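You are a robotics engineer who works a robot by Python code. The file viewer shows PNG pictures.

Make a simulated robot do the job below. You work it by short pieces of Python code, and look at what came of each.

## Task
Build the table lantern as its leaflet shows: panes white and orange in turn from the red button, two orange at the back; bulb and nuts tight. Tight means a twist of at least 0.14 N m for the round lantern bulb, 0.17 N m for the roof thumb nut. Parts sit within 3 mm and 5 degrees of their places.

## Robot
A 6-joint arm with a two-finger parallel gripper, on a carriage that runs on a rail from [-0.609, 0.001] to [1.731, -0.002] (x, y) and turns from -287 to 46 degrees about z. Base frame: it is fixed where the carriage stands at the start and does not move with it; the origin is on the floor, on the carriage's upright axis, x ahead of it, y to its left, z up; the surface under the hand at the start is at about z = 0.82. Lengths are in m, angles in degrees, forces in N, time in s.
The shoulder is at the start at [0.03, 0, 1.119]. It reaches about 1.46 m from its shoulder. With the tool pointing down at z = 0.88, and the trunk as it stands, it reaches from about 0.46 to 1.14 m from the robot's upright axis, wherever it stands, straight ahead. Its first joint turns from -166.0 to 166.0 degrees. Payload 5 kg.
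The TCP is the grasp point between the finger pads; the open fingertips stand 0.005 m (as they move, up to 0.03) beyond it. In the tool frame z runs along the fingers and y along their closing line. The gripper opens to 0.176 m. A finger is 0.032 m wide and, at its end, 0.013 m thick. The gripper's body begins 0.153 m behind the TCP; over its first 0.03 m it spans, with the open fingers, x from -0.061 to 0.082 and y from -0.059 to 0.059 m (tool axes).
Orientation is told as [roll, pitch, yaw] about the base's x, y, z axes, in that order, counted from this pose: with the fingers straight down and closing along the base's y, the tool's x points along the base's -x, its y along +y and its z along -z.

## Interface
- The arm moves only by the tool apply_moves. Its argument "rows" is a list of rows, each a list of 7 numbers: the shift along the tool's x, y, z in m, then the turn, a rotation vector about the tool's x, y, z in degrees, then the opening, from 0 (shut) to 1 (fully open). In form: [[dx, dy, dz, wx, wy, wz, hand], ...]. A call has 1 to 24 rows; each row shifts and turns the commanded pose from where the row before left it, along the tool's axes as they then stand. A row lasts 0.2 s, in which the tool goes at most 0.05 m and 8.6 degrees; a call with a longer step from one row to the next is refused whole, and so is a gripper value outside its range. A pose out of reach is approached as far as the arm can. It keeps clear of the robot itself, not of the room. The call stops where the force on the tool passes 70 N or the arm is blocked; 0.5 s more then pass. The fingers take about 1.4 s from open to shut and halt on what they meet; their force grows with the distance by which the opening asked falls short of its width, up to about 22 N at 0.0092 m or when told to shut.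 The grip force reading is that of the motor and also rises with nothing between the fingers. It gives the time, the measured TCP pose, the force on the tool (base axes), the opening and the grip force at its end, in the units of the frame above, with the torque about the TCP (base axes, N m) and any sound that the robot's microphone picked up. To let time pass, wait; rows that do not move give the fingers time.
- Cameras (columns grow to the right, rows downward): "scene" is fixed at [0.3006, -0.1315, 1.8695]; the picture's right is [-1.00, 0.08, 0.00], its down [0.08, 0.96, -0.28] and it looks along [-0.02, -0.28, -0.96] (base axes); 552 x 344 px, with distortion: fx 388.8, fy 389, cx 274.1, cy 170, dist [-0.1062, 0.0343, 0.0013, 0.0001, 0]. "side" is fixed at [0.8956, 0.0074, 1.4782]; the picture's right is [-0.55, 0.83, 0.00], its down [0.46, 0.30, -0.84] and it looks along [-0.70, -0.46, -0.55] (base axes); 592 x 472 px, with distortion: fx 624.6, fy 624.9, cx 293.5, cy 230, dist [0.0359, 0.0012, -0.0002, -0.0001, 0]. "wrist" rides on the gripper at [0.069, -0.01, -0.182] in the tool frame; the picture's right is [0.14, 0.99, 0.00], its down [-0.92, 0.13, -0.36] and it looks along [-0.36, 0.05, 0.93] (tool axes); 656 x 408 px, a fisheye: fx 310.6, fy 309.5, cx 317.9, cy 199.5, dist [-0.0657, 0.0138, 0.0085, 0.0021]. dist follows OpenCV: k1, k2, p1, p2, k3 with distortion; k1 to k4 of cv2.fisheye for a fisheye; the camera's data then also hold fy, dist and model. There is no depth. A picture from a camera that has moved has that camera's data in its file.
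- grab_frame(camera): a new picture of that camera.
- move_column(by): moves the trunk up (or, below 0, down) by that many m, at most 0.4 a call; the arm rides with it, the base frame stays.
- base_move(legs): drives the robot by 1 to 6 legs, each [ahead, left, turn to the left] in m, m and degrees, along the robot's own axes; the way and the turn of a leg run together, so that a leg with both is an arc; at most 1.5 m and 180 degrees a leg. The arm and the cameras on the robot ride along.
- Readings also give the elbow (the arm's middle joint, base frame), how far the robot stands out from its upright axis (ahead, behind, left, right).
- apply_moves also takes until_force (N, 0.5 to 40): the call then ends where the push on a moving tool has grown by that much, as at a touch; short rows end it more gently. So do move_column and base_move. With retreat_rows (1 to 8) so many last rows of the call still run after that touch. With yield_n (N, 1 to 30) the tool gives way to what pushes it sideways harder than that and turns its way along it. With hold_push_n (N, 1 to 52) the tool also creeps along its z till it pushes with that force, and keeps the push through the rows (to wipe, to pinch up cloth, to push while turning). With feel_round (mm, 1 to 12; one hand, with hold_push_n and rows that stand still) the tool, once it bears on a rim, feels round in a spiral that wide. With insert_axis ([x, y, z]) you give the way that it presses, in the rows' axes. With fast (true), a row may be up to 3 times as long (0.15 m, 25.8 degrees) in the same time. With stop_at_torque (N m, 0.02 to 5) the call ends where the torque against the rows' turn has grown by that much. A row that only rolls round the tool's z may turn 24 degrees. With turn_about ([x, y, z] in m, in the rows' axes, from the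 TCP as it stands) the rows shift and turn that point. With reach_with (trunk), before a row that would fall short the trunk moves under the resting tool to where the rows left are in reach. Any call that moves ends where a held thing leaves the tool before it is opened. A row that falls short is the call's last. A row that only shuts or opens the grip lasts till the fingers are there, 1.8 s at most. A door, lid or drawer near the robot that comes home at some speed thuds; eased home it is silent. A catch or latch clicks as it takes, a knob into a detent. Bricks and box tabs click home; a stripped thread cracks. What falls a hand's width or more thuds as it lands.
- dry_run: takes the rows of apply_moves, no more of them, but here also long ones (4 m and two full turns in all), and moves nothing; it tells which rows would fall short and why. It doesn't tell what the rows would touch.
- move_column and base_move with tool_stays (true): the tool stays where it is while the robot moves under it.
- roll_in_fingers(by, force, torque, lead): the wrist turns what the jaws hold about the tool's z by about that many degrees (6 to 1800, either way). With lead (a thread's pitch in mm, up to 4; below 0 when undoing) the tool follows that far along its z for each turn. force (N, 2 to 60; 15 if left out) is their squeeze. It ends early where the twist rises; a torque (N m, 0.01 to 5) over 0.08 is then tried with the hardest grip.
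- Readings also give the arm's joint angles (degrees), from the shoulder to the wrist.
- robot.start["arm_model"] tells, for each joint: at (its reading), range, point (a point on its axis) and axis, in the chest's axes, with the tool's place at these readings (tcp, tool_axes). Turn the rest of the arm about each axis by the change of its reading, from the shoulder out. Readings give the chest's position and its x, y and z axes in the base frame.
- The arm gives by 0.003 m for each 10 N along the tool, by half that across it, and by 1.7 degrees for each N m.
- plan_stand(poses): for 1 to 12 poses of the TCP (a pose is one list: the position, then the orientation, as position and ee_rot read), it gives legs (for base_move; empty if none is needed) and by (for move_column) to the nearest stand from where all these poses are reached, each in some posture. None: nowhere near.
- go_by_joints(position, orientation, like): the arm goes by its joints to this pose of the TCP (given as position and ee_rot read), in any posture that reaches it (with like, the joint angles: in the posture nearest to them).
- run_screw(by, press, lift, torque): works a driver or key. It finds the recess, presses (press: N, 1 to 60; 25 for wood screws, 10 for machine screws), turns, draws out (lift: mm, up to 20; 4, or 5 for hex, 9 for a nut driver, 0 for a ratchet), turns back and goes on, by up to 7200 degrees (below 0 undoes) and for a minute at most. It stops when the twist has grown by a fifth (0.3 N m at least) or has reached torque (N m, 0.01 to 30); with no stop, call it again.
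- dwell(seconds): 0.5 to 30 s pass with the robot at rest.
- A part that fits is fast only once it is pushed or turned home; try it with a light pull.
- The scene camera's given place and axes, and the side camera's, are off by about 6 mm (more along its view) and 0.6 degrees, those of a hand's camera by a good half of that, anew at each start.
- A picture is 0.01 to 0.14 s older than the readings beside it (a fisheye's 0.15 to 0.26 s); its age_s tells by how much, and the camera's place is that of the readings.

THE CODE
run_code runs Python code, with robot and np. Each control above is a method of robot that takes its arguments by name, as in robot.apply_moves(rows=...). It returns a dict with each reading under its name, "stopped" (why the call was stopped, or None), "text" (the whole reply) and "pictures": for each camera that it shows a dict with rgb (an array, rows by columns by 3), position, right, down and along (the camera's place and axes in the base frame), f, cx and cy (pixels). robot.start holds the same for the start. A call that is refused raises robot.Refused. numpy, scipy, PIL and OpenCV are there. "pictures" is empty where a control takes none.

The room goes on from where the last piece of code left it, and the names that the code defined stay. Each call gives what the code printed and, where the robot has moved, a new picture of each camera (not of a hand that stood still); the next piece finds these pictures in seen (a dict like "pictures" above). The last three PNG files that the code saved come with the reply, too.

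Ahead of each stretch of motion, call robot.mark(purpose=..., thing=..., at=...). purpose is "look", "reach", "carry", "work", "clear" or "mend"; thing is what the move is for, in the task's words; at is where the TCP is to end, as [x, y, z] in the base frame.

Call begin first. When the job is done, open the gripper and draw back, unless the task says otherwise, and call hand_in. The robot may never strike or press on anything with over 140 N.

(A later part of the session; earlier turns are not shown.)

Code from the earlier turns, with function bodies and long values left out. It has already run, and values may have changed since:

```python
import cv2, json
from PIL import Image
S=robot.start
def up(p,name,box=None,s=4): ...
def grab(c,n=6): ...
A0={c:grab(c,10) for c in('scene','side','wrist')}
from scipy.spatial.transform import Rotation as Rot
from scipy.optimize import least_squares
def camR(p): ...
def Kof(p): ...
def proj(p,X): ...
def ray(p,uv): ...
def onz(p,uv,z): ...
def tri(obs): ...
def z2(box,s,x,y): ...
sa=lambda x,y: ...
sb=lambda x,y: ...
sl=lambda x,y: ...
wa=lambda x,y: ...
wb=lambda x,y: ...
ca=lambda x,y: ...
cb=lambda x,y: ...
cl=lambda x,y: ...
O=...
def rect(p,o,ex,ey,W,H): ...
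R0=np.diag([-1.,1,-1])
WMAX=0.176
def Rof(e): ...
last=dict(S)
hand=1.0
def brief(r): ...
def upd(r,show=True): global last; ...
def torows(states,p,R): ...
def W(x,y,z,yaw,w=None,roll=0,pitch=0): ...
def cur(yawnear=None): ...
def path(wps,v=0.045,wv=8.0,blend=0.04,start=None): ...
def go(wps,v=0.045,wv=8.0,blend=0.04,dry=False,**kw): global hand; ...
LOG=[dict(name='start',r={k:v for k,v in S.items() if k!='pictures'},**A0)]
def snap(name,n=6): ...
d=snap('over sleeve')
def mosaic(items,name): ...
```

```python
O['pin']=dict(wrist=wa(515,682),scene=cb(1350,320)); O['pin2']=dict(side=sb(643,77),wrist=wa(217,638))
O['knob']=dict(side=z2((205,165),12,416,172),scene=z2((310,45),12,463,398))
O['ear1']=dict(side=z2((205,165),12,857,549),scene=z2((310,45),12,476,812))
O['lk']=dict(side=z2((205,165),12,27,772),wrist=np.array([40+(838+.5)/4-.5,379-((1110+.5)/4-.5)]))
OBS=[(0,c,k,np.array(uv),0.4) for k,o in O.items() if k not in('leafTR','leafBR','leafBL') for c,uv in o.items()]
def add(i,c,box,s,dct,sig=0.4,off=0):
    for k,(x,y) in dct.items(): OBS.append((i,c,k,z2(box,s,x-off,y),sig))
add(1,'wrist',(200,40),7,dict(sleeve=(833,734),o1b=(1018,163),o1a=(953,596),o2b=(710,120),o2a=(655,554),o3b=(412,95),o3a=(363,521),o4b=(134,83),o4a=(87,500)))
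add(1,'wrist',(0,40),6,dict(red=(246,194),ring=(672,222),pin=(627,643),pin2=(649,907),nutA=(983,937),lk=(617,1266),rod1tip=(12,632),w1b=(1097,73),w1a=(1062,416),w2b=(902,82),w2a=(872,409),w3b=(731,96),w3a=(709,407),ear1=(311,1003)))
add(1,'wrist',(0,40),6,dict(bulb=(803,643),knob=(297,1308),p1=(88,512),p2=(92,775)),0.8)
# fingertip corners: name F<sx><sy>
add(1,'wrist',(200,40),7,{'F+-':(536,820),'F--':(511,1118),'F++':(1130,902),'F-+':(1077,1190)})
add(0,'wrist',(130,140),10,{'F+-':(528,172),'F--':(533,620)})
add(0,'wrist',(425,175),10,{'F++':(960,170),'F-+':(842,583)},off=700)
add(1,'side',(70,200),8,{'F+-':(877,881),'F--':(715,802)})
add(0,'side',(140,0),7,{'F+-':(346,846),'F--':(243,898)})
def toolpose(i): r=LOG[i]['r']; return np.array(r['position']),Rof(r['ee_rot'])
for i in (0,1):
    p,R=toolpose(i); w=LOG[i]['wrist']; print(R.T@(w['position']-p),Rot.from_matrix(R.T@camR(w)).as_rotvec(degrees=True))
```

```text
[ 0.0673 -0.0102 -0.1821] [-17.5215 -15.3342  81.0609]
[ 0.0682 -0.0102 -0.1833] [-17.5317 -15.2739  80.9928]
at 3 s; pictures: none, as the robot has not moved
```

```python
for i in range(3):
    f=robot.grab_frame(camera='wrist'); print(f.get('position'),f['pictures']['wrist']['position'],f['pictures']['wrist']['along'])
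print(f['text'])
from scipy.sparse import lil_matrix
CAL={}
def mount0():
    ps=[];Rs=[]
    for i in range(len(LOG)):
        p,R=toolpose(i); w=LOG[i]['wrist']; ps.append(R.T@(w['position']-p)); Rs.append(R.T@camR(w))
    return np.mean(ps,0),Rot.from_matrix(Rs).mean().as_matrix(),np.std(ps,0)
def tool0(i,m):
    p,R=toolpose(i); w=LOG[i]['wrist']; Rc=camR(w)@m[1].T
    Rm=Rot.from_matrix([R,Rc]).mean([.3,.7]).as_matrix()
    return (p+w['position']-Rm@m[0])/2,Rm
def setcam(p,pos,R):
    q=dict(p); q['position']=pos; q['right'],q['down'],q['along']=R.T; return q
rv=lambda v:Rot.from_rotvec(v).as_matrix()
def BA(extra=None,verbose=True,x0extra=None):
    m=mount0(); logs=sorted({o[0] for o in OBS}); t0={i:tool0(i,m) for i in logs}
    names=sorted({o[2] for o in OBS if o[2][0]!='F'})
    flogs=sorted({o[0] for o in OBS if o[2][0]=='F'})
    par={'scene':np.zeros(6),'side':np.zeros(6),'wrist':np.zeros(6),'fing':np.array([0.015,0.0])}
    for i in logs: par['t%d'%i]=np.zeros(6)
    for i in flogs: par['L%d'%i]=np.array([0.02,0.0])
    for k in names:
        par[k]=CAL['par'][k] if k in CAL.get('par',{}) else tri([(LOG[o[0]][o[1]],o[3]) for o in OBS if o[2]==k])[0]
    par.update(x0extra or {})
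    for k in par:
        if k in CAL.get('par',{}) and len(CAL['par'][k])==len(par[k]): par[k]=CAL['par'][k]
    keys=list(par); idx=np.cumsum([0]+[len(par[k]) for k in keys])
    un=lambda x:{k:x[idx[j]:idx[j+1]] for j,k in enumerate(keys)}
    groups={}
    for o in OBS: groups.setdefault((o[0],o[1]),[]).append(o)
    def res(x,rep=False):
        P=un(x); out=[]
        fx={c:setcam(A0[c],A0[c]['position']+P[c][:3],rv(P[c][3:])@camR(A0[c])) for c in('scene','side')}
        for (i,c),os in groups.items():
            t=P['t%d'%i]; tp=t0[i][0]+t[:3]; tR=rv(t[3:])@t0[i][1]
            cam=fx[c] if c!='wrist' else setcam(A0[c],tp+tR@(m[0]+P[c][:3]),tR@rv(P[c][3:])@m[1])
            X=[]
            for o in os:
                k=o[2]
                if k[0]=='F':
                    sx=1 if k[1]=='+' else -1; sy=1 if k[2]=='+' else -1; L=P['L%d'%i]
                    X.append(tp+tR@np.array([sx*P['fing'][0],sy*(LOG[i]['r']['gripper_width']/2+P['fing'][1]+L[1]),L[0]]))
                else: X.append(P[k])
            e=proj(cam,X)-np.array([o[3] for o in os])
            if rep:
                print(i,c,'rms %.2f'%np.sqrt((e**2).mean()),[(o[2],np.round(ee,1).tolist()) for o,ee in zip(os,e) if np.abs(ee).max()>0.8])
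            out.append((e/np.array([o[4] for o in os])[:,None]).ravel())
        for c in('scene','side'): out+= [P[c][:3]/0.006,P[c][3:]/np.radians(.5)]
        out+=[P['wrist'][:3]/0.003,P['wrist'][3:]/np.radians(.3),P['fing'][1:]/0.0006]
        for i in logs: out+=[P['t%d'%i][:3]/0.0004,P['t%d'%i][3:]/np.radians(.05)]
        for i in flogs: out+=[P['L%d'%i][1:]/0.0003]
        if extra: out+=extra(P)
        return np.concatenate(out)
    s=least_squares(res,np.concatenate([par[k] for k in keys]),x_scale=1e-3,loss='soft_l1',f_scale=2,max_nfev=15)
    P=un(s.x); C=np.linalg.inv(s.jac.T@s.jac+1e-3*np.eye(len(s.x))); sd=un(np.sqrt(np.diag(C)))
    CAL.update(par=P,m=m,sd=sd)
    if verbose: res(s.x,True)
    for c in('scene','side','wrist'): print(c,P[c][:3]*1e3,np.degrees(P[c][3:]),'sd',sd[c][:3]*1e3,np.degrees(sd[c][3:]))
    return P,sd
def tool(i):
    i%=len(LOG); p,R=tool0(i,CAL['m']); t=CAL['par'].get('t%d'%i,np.zeros(6)); return p+t[:3],rv(t[3:])@R
def cam(i,c):
    P=CAL['par']; m=CAL['m']; p=LOG[i][c]
    if c!='wrist': return setcam(p,A0[c]['position']+P[c][:3],rv(P[c][3:])@camR(A0[c]))
    tp,tR=tool(i); return setcam(p,tp+tR@(m[0]+P[c][:3]),tR@rv(P[c][3:])@m[1])
P,sd=BA()
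for k in P:
    if k not in('scene','side','wrist'): print(k,P[k],np.round(sd[k]*1e3,1))
```

```text
None [ 0.519  -0.3639  1.2049] [ 0.0502 -0.362  -0.9309]
None [ 0.519  -0.3639  1.2049] [ 0.0502 -0.362  -0.9309]
None [ 0.519  -0.3639  1.2049] [ 0.0502 -0.362  -0.9309]
taken
0 side rms 0.23 []
0 wrist rms 0.24 [('F-+', [-0.4, 0.8])]
0 scene rms 0.20 []
1 wrist rms 0.25 []
1 side rms 0.27 []
scene [-4.1294 -0.5564 -0.3321] [ 0.0981 -0.0256  0.549 ] sd [3.4332 2.9344 3.0512] [0.1877 0.1945 0.1168]
side [-2.7031 -2.966   7.3812] [ 0.0451 -0.6697 -0.3527] sd [1.6259 1.7528 3.219 ] [0.1554 0.1148 0.0986]
wrist [2.2675 3.1753 0.9258] [ 0.1565 -0.5837  0.2668] sd [0.4173 0.3806 2.6201] [0.0844 0.1277 0.0818]
fing [0.0158 0.0003] [0.1 0.3]
t0 [ 0.0001  0.0004 -0.      0.0003 -0.0001 -0.001 ] [0.4 0.4 0.4 0.9 0.9 0.9]
t1 [-0.     -0.0004 -0.     -0.0003  0.0006  0.0018] [0.4 0.4 0.4 0.9 0.9 1.1]
L0 [-0.0023  0.0002] [2.8 0.3]
L1 [ 0.0227 -0.0001] [2.9 0.2]
bulb [ 0.305  -0.4521  0.8838] [0.7 0.6 3.1]
ear1 [ 0.0458 -0.594   0.8372] [2.  1.4 3.7]
knob [ 0.0444 -0.6834  0.8798] [2.  1.8 3.7]
lk [ 0.2164 -0.6238  0.8798] [0.8 0.7 3.3]
matc [-0.0418 -0.3232  0.8309] [2.2 1.3 3.5]
nutA [ 0.33   -0.5282  0.8493] [0.6 0.6 3.2]
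nutB [ 0.2907 -0.3461  0.8484] [0.8 0.8 3.1]
o1a [ 0.5393 -0.3943  0.96  ] [0.5 0.6 3. ]
o1b [ 0.5393 -0.3442  0.9608] [0.5 0.7 3. ]
o2a [ 0.5055 -0.394   0.9599] [0.5 0.6 3. ]
o2b [ 0.5053 -0.344   0.9606] [0.5 0.6 2.9]
o3a [ 0.4715 -0.394   0.9598] [0.5 0.5 3. ]
o3b [ 0.4715 -0.344   0.9601] [0.5 0.6 2.9]
o4a [ 0.4374 -0.3942  0.9596] [0.5 0.5 2.9]
o4b [ 0.4377 -0.3438  0.9596] [0.6 0.6 2.9]
p0 [ 0.1001 -0.3657  0.9592] [1.  0.8 2.9]
p1 [ 0.1387 -0.4129  0.9594] [0.9 0.7 2.9]
p2 [ 0.1247 -0.4718  0.959 ] [0.9 0.7 3. ]
p3 [ 0.0704 -0.497   0.9595] [1.6 1.2 3.2]
p4 [ 0.0169 -0.4708  0.9587] [1.8 1.2 3.3]
p5 [ 0.0034 -0.4133  0.9588] [1.8 1.2 3.2]
p6 [ 0.0412 -0.3655  0.9587] [1.7 1.1 3.1]
pin [ 0.2161 -0.4686  0.8396] [0.9 0.7 3.3]
pin2 [ 0.2161 -0.5387  0.8397] [0.9 0.7 3.3]
red [ 0.0713 -0.3444  0.8559] [1.3 0.9 3.1]
ring [ 0.2365 -0.3639  0.8474] [0.9 0.8 3.1]
rod1sh [ 0.1587 -0.4282  0.9779] [0.8 0.7 2.9]
rod1tip [ 0.1585 -0.4283  0.9956] [0.8 0.6 2.9]
rod2sh [-0.0188 -0.4285  0.9756] [1.8 1.2 3.2]
rod2tip [-0.0184 -0.4281  0.9925] [1.8 1.2 3.2]
sleeve [ 0.5303 -0.4296  0.8793] [0.5 0.6 3.2]
sock [ 0.0712 -0.4285  0.8947] [1.2 0.8 3.1]
w1a [ 0.4034 -0.3941  0.9589] [0.5 0.5 2.9]
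w1b [ 0.4037 -0.3437  0.9589] [0.6 0.6 2.9]
w2a [ 0.3692 -0.3941  0.9586] [0.6 0.5 2.9]
w2b [ 0.3696 -0.3437  0.9586] [0.6 0.6 2.9]
w3a [ 0.3353 -0.3941  0.9581] [0.6 0.6 2.9]
w3b [ 0.3362 -0.3436  0.959 ] [0.9 0.6 3. ]
at 3 s; pictures: none, as the robot has not moved
```

```python
PN=['o1','o2','o3','o4','w1','w2','w3']
def extra(P):
    z=np.array([P[k+e][2] for k in PN for e in 'ab']); zp=np.array([P['p%d'%i][2] for i in range(7)])
    return [(z-z.mean())/0.0003,(zp-zp.mean())/0.0003,np.array([(P['L1'][0]-0.029)/0.001,(P['L0'][0]-0.005)/0.001,(P['nutA'][2]-P['nutB'][2])/0.0003])]
P,sd=BA(extra)
for k in('L0','L1','sleeve','sock','o1a','p0','nutA','pin','bulb'): print(k,P[k])
def setcur(i=-1):
    global last
    p,R=tool(i); last=dict(last); last['position']=list(p); last['ee_rot']=list(Rot.from_matrix(R@R0).as_euler('xyz',degrees=True)); print('tool',cur())
setcur()
sx,sy,sz=P['sleeve']; zg=sz-0.027+P['L1'][0]
robot.mark(purpose='reach',thing='socket sleeve',at=[sx,sy,zg])
r=go([W(sx,sy,0.99,-90),W(sx,sy,zg,-90)],v=0.03)
def grip(w=0.0,n=1,**kw):
    global hand
    hand=w/WMAX
    return upd(robot.apply_moves(rows=[[0,0,0,0,0,0,hand]]*n,**kw))
if not r['stopped']: grip(0,2)
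d=snap('sleeve gripped')
mosaic([(d['wrist'],(240,110,400,270),5),(d['side'],(110,320,230,450),6)],'a.png')
```

```text
0 side rms 0.25 []
0 wrist rms 0.24 [('o1a', [-0.8, -0.0])]
0 scene rms 0.19 []
1 wrist rms 0.27 []
1 side rms 0.39 []
scene [-4.5059 -1.7014 -3.355 ] [0.2372 0.0288 0.6195] sd [3.4016 2.9194 2.4644] [0.1808 0.1896 0.1131]
side [-0.4963 -1.4245  3.8554] [ 0.2231 -0.5797 -0.2631] sd [1.4377 1.6743 2.4795] [0.1276 0.1046 0.093 ]
wrist [1.7016 3.1898 6.0382] [ 0.1864 -0.3412  0.2087] sd [0.3958 0.3678 1.0286] [0.0806 0.1015 0.0761]
L0 [0.0042 0.0004]
L1 [ 0.0293 -0.0002]
sleeve [ 0.5302 -0.4292  0.8715]
sock [ 0.0695 -0.4283  0.8885]
o1a [ 0.5393 -0.394   0.9527]
p0 [ 0.0987 -0.3654  0.9533]
nutA [ 0.3292 -0.5283  0.8417]
pin [ 0.2147 -0.4684  0.8325]
bulb [ 0.3041 -0.4518  0.8769]
tool [  0.5292  -0.4325   1.0218  -0.0317  -0.119  -89.8767   0.3295]
t 5.0 position=[0.5313, -0.4276, 0.8731] ee_rot=[0.3, 0.0, -89.9] contact_f=[-0.1, 1.3, -0.2] wrist_tor=[0.0, -0.05, 0.02] gripper_w=0.0582 grip_forc=0.0 q [40.6, 36.4, 0.0, 119.0, 0.3, 24.4, 49.0] | joints allow a turn about the tool's z of: [120.0, -220.0]
t 6.0 position=[0.5311, -0.4275, 0.8729] ee_rot=[0.3, 0.0, -89.9] contact_f=[-0.5, -0.9, -1.2] wrist_tor=[0.01, 0.01, 0.02] gripper_w=0.0322 grip_forc=21.7 q [40.6, 36.4, 0.0, 119.1, 0.3, 24.3, 49.0] | mean force: [-0.25, 0.11, 0.12] joints allow a turn about the tool's z of: [120.0, -220.0]
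log 2 sleeve gripped
at 6 s; pictures: scene, wrist, side, a.png
```

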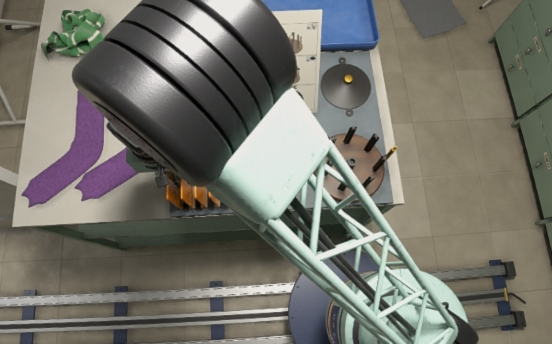

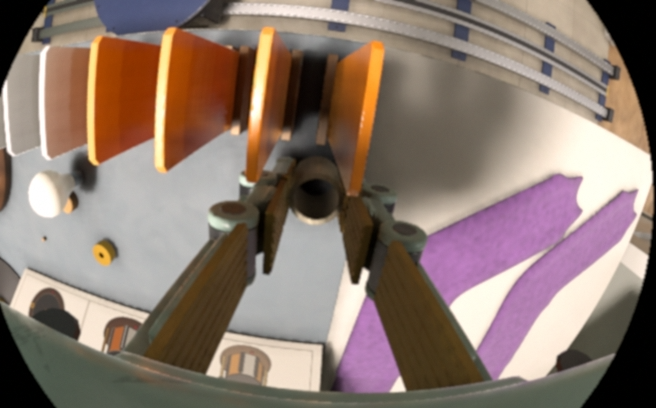

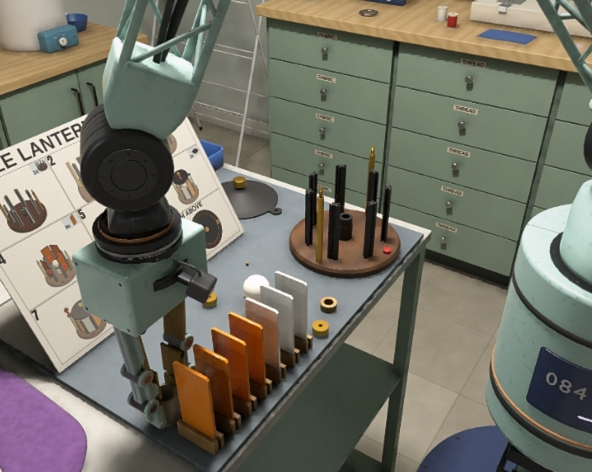

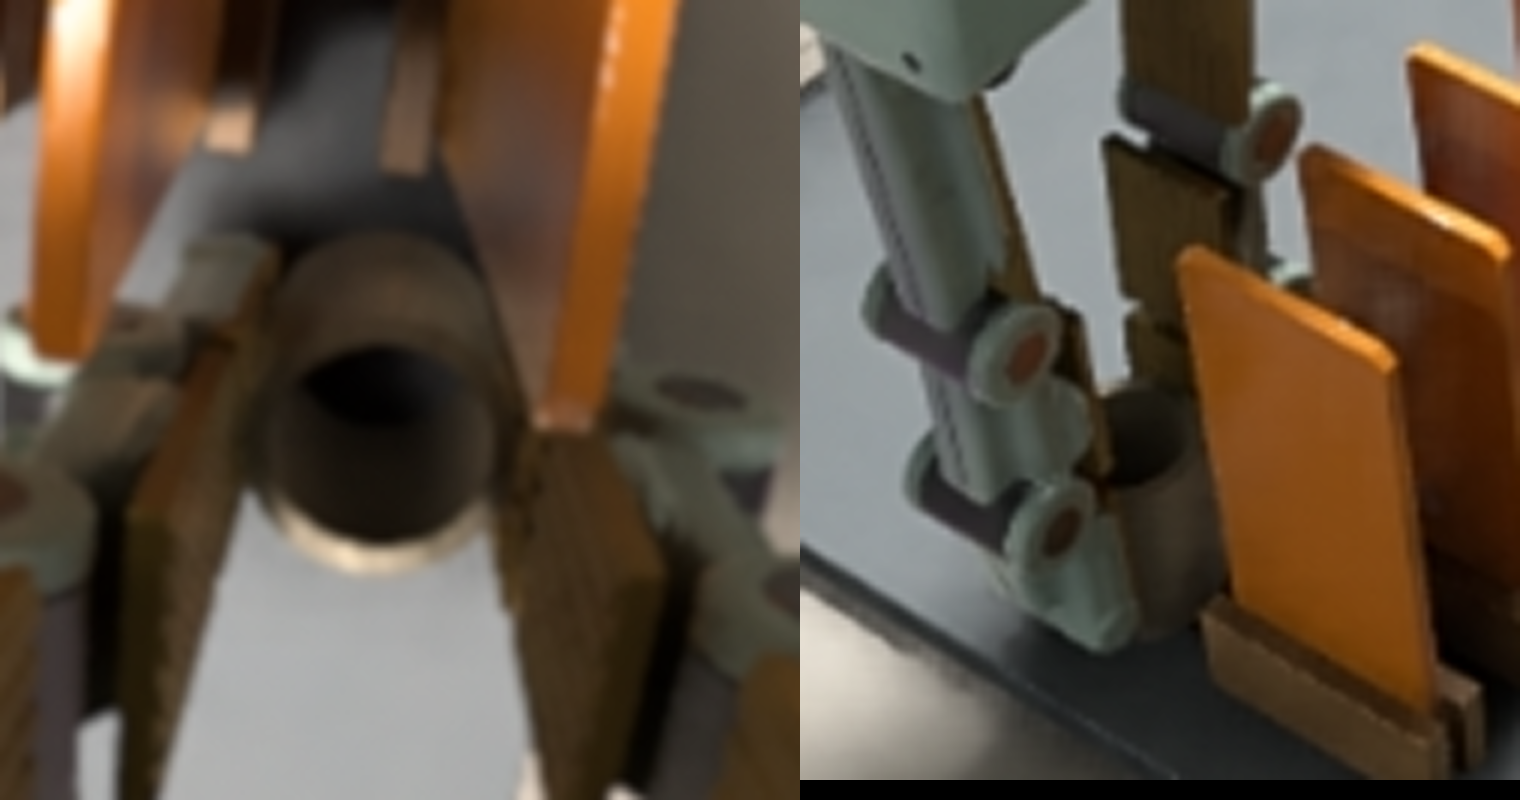

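```python
robot.mark(purpose='carry',thing='socket sleeve',at=[0.0695,-0.4283,0.891])
c=cur()
r=go([W(c[0],c[1],0.97,-90),W(0.372,-0.44,1.065,-90)],blend=0.045)
if not r['stopped']:
    r=upd(robot.base_move(legs=[[-0.30,0,0]])); print(r['text'])
d=snap('sleeve high over lantern')
up(d['wrist'],'a.png',(190,30,450,270),6)
up(LOG[2]['wrist'],'b.png',(0,15,400,280),4)
up(d['side'],'c.png',(290,40,410,200),8)
```

```text
t 8.0 position=[0.3732, -0.4387, 1.0649] ee_rot=[0.1, 0.3, -90.2] contact_f=[0.0, -0.4, -0.5] wrist_tor=[0.05, 0.01, 0.03] gripper_w=0.0322 grip_forc=21.8 q [52.3, 16.1, 0.0, 124.2, 0.4, 39.8, 37.6] | joints allow a turn about the tool's z of: [130.0, -210.0]
t 10.3 position=[0.0776, -0.437, 1.0636] ee_rot=[-0.3, 0.0, -90.0] contact_f=[0.0, 0.0, 0.4] wrist_tor=[0.02, 0.04, 0.0] gripper_w=0.0322 grip_forc=21.7 q [51.9, 16.2, 0.0, 124.1, -0.4, 40.1, 38.6] | 
time: 10.3
position: [0.0776, -0.437, 1.0636]
ee_rot: [-0.3, 0.0, -90.0]
contact_force: [0.0, 0.0, 0.4]
wrist_torque: [0.02, 0.04, 0.0]
gripper_width: 0.0322
grip_force: 21.7
joint angles: [51.9, 16.2, 0.0, 124.1, -0.4, 40.1, 38.6]
elbow: [-0.1307, -0.1764, 1.7305]
trunk travel left (down, up): [-0.086, 0.264]
robot x, y, heading: [-0.3001, -0.0002, 0.2]
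stands out: [2.258, 0.543, 0.319, 0.513]
chest position: [-0.2981, 0.0006, 1.119]
chest axes: [[1.0, 0.0033, -0.0001], [-0.0033, 1.0, 0.0], [0.0001, 0.0, 1.0]]
log 3 sleeve high over lantern
at 10 s; pictures: scene, wrist, side, a.png, b.png, c.png
```

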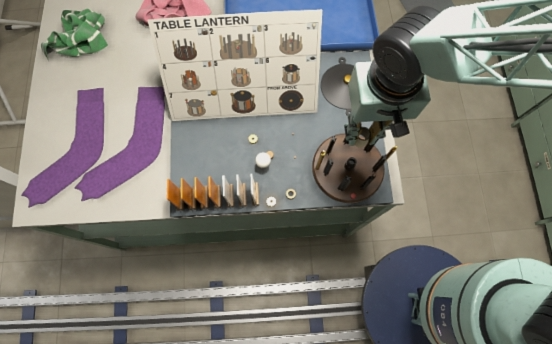

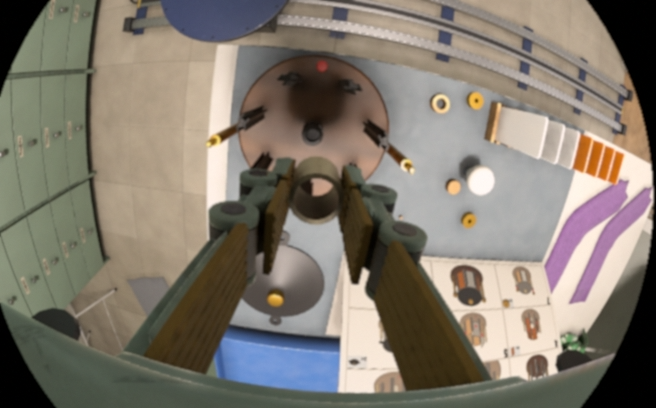

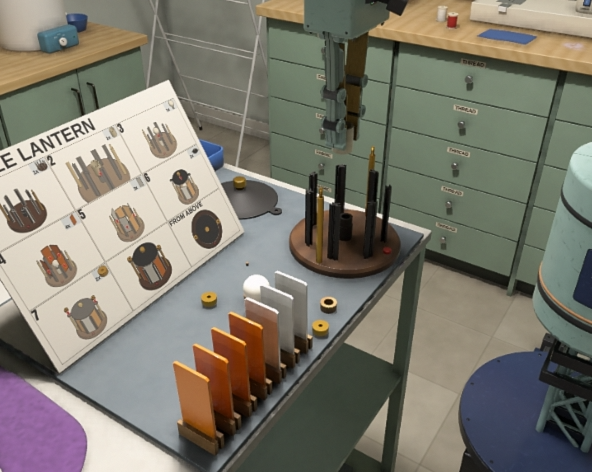

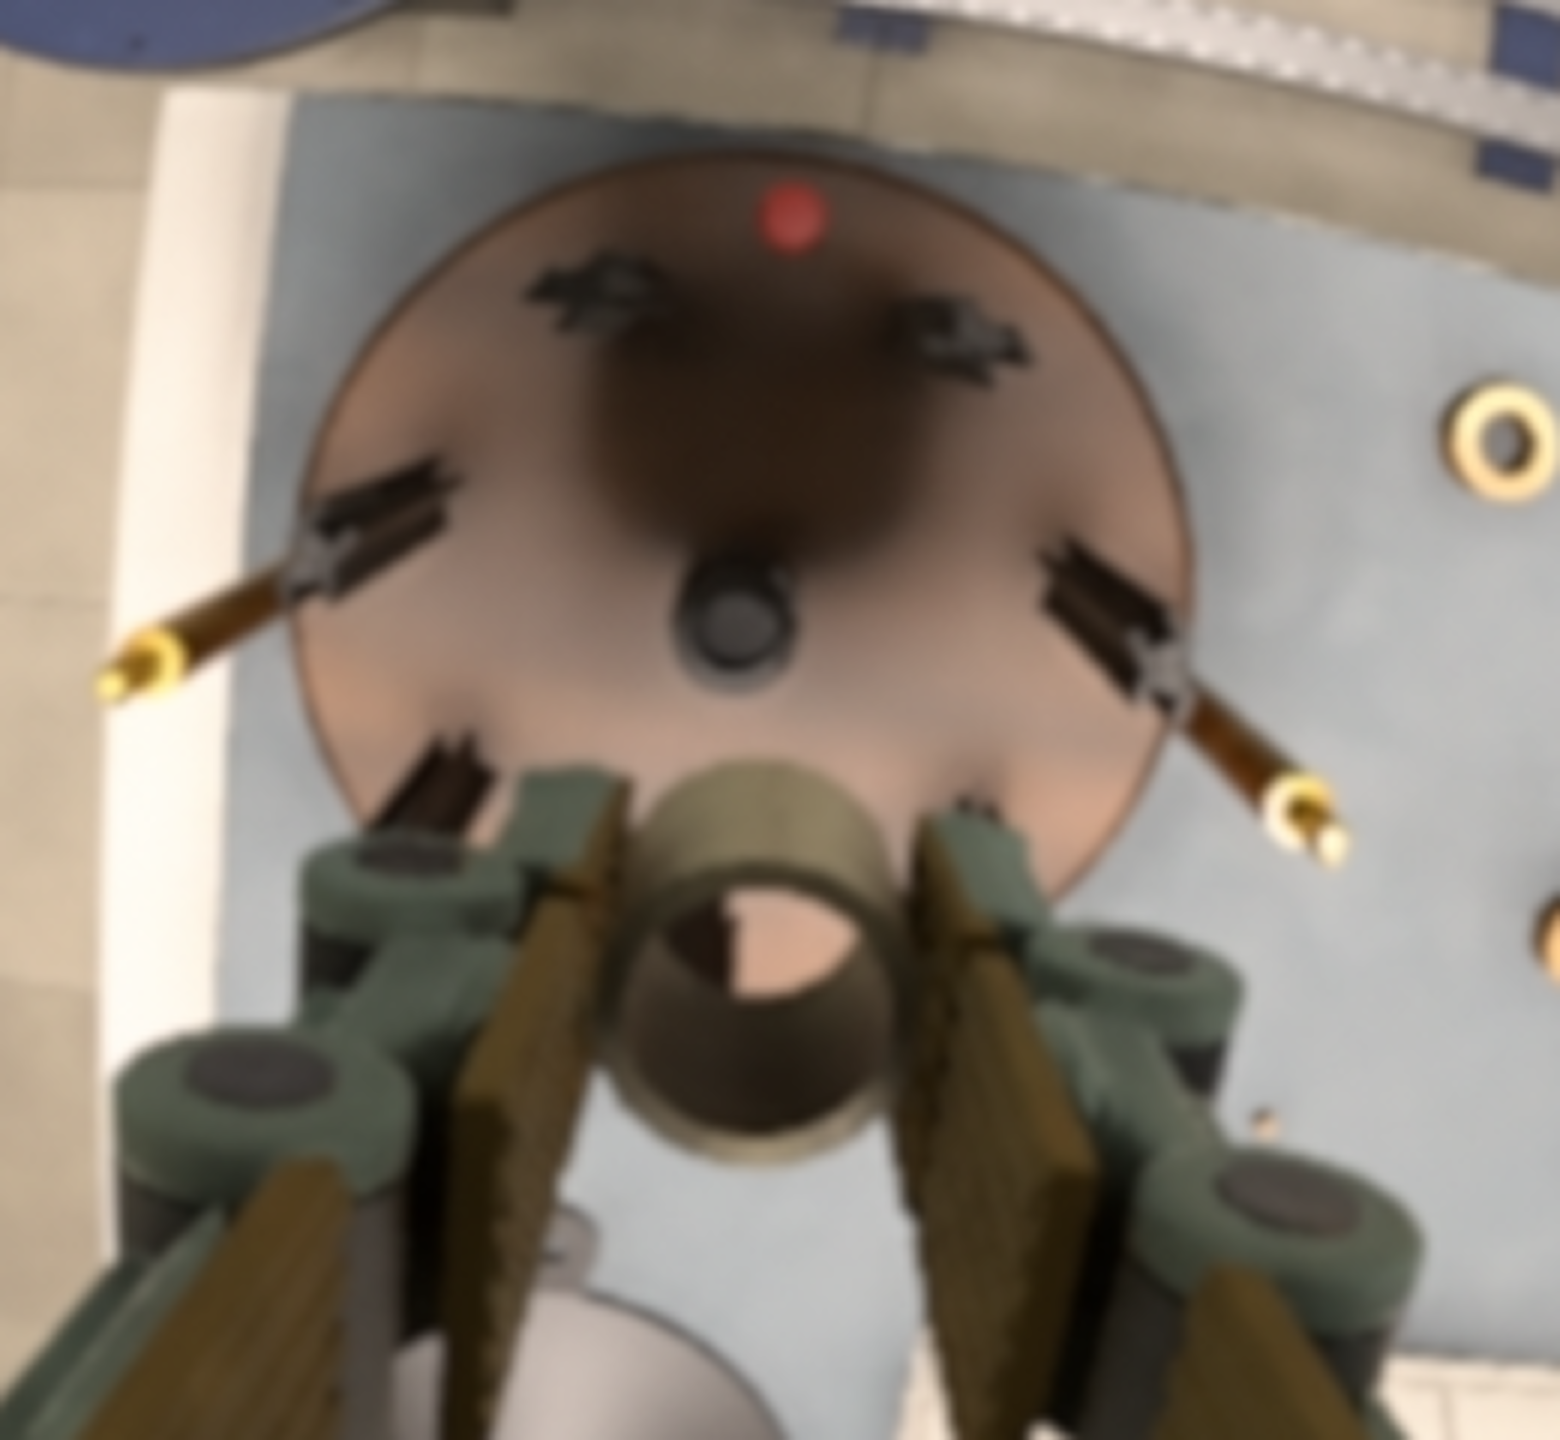

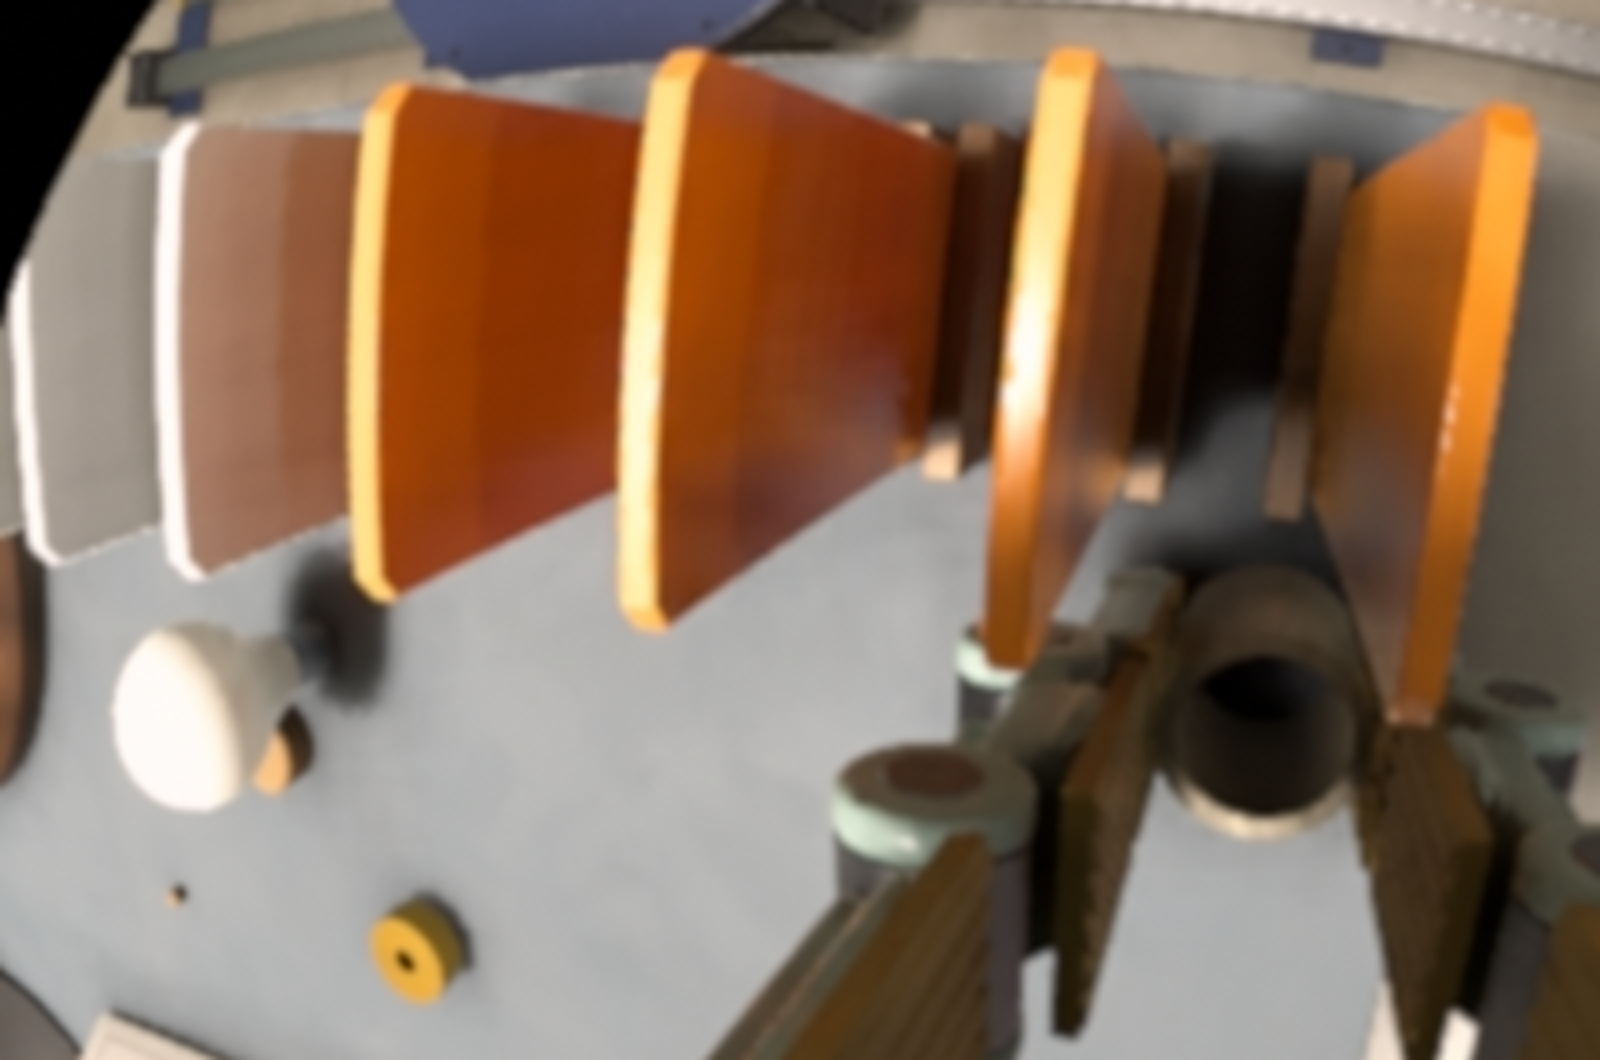

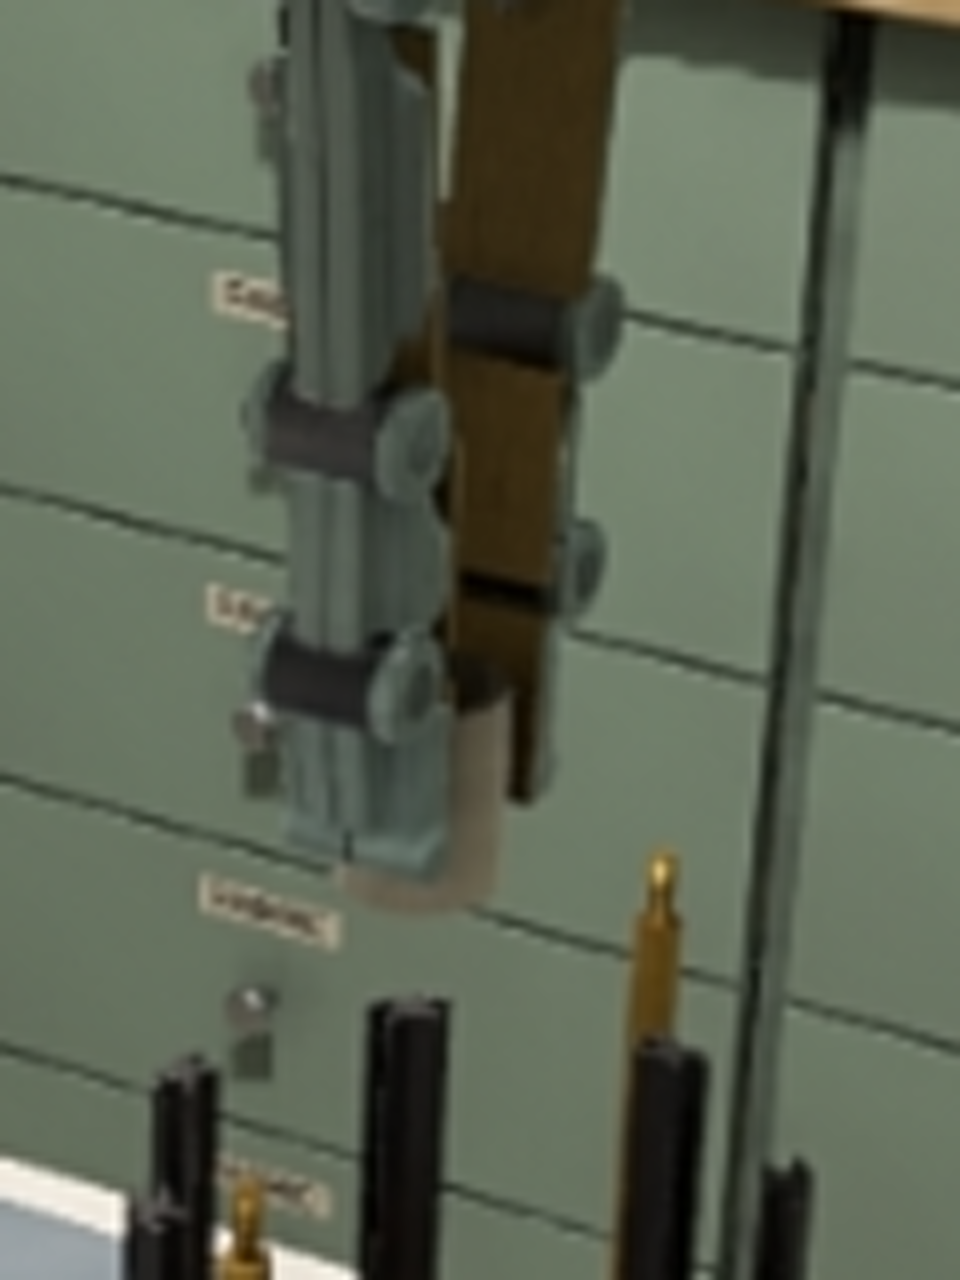

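```python
up(d['wrist'],'a.png',(385,80,545,240),8)
up(d['wrist'],'b.png',(230,220,350,335),10)
def gam(p,g=0.55): return (255*(p['rgb']/255.)**g).astype(np.uint8)
up(gam(d['wrist']),'c.png',(225,50,405,170),9)
```

```text
at 10 s; pictures: a.png, b.png, c.png
```

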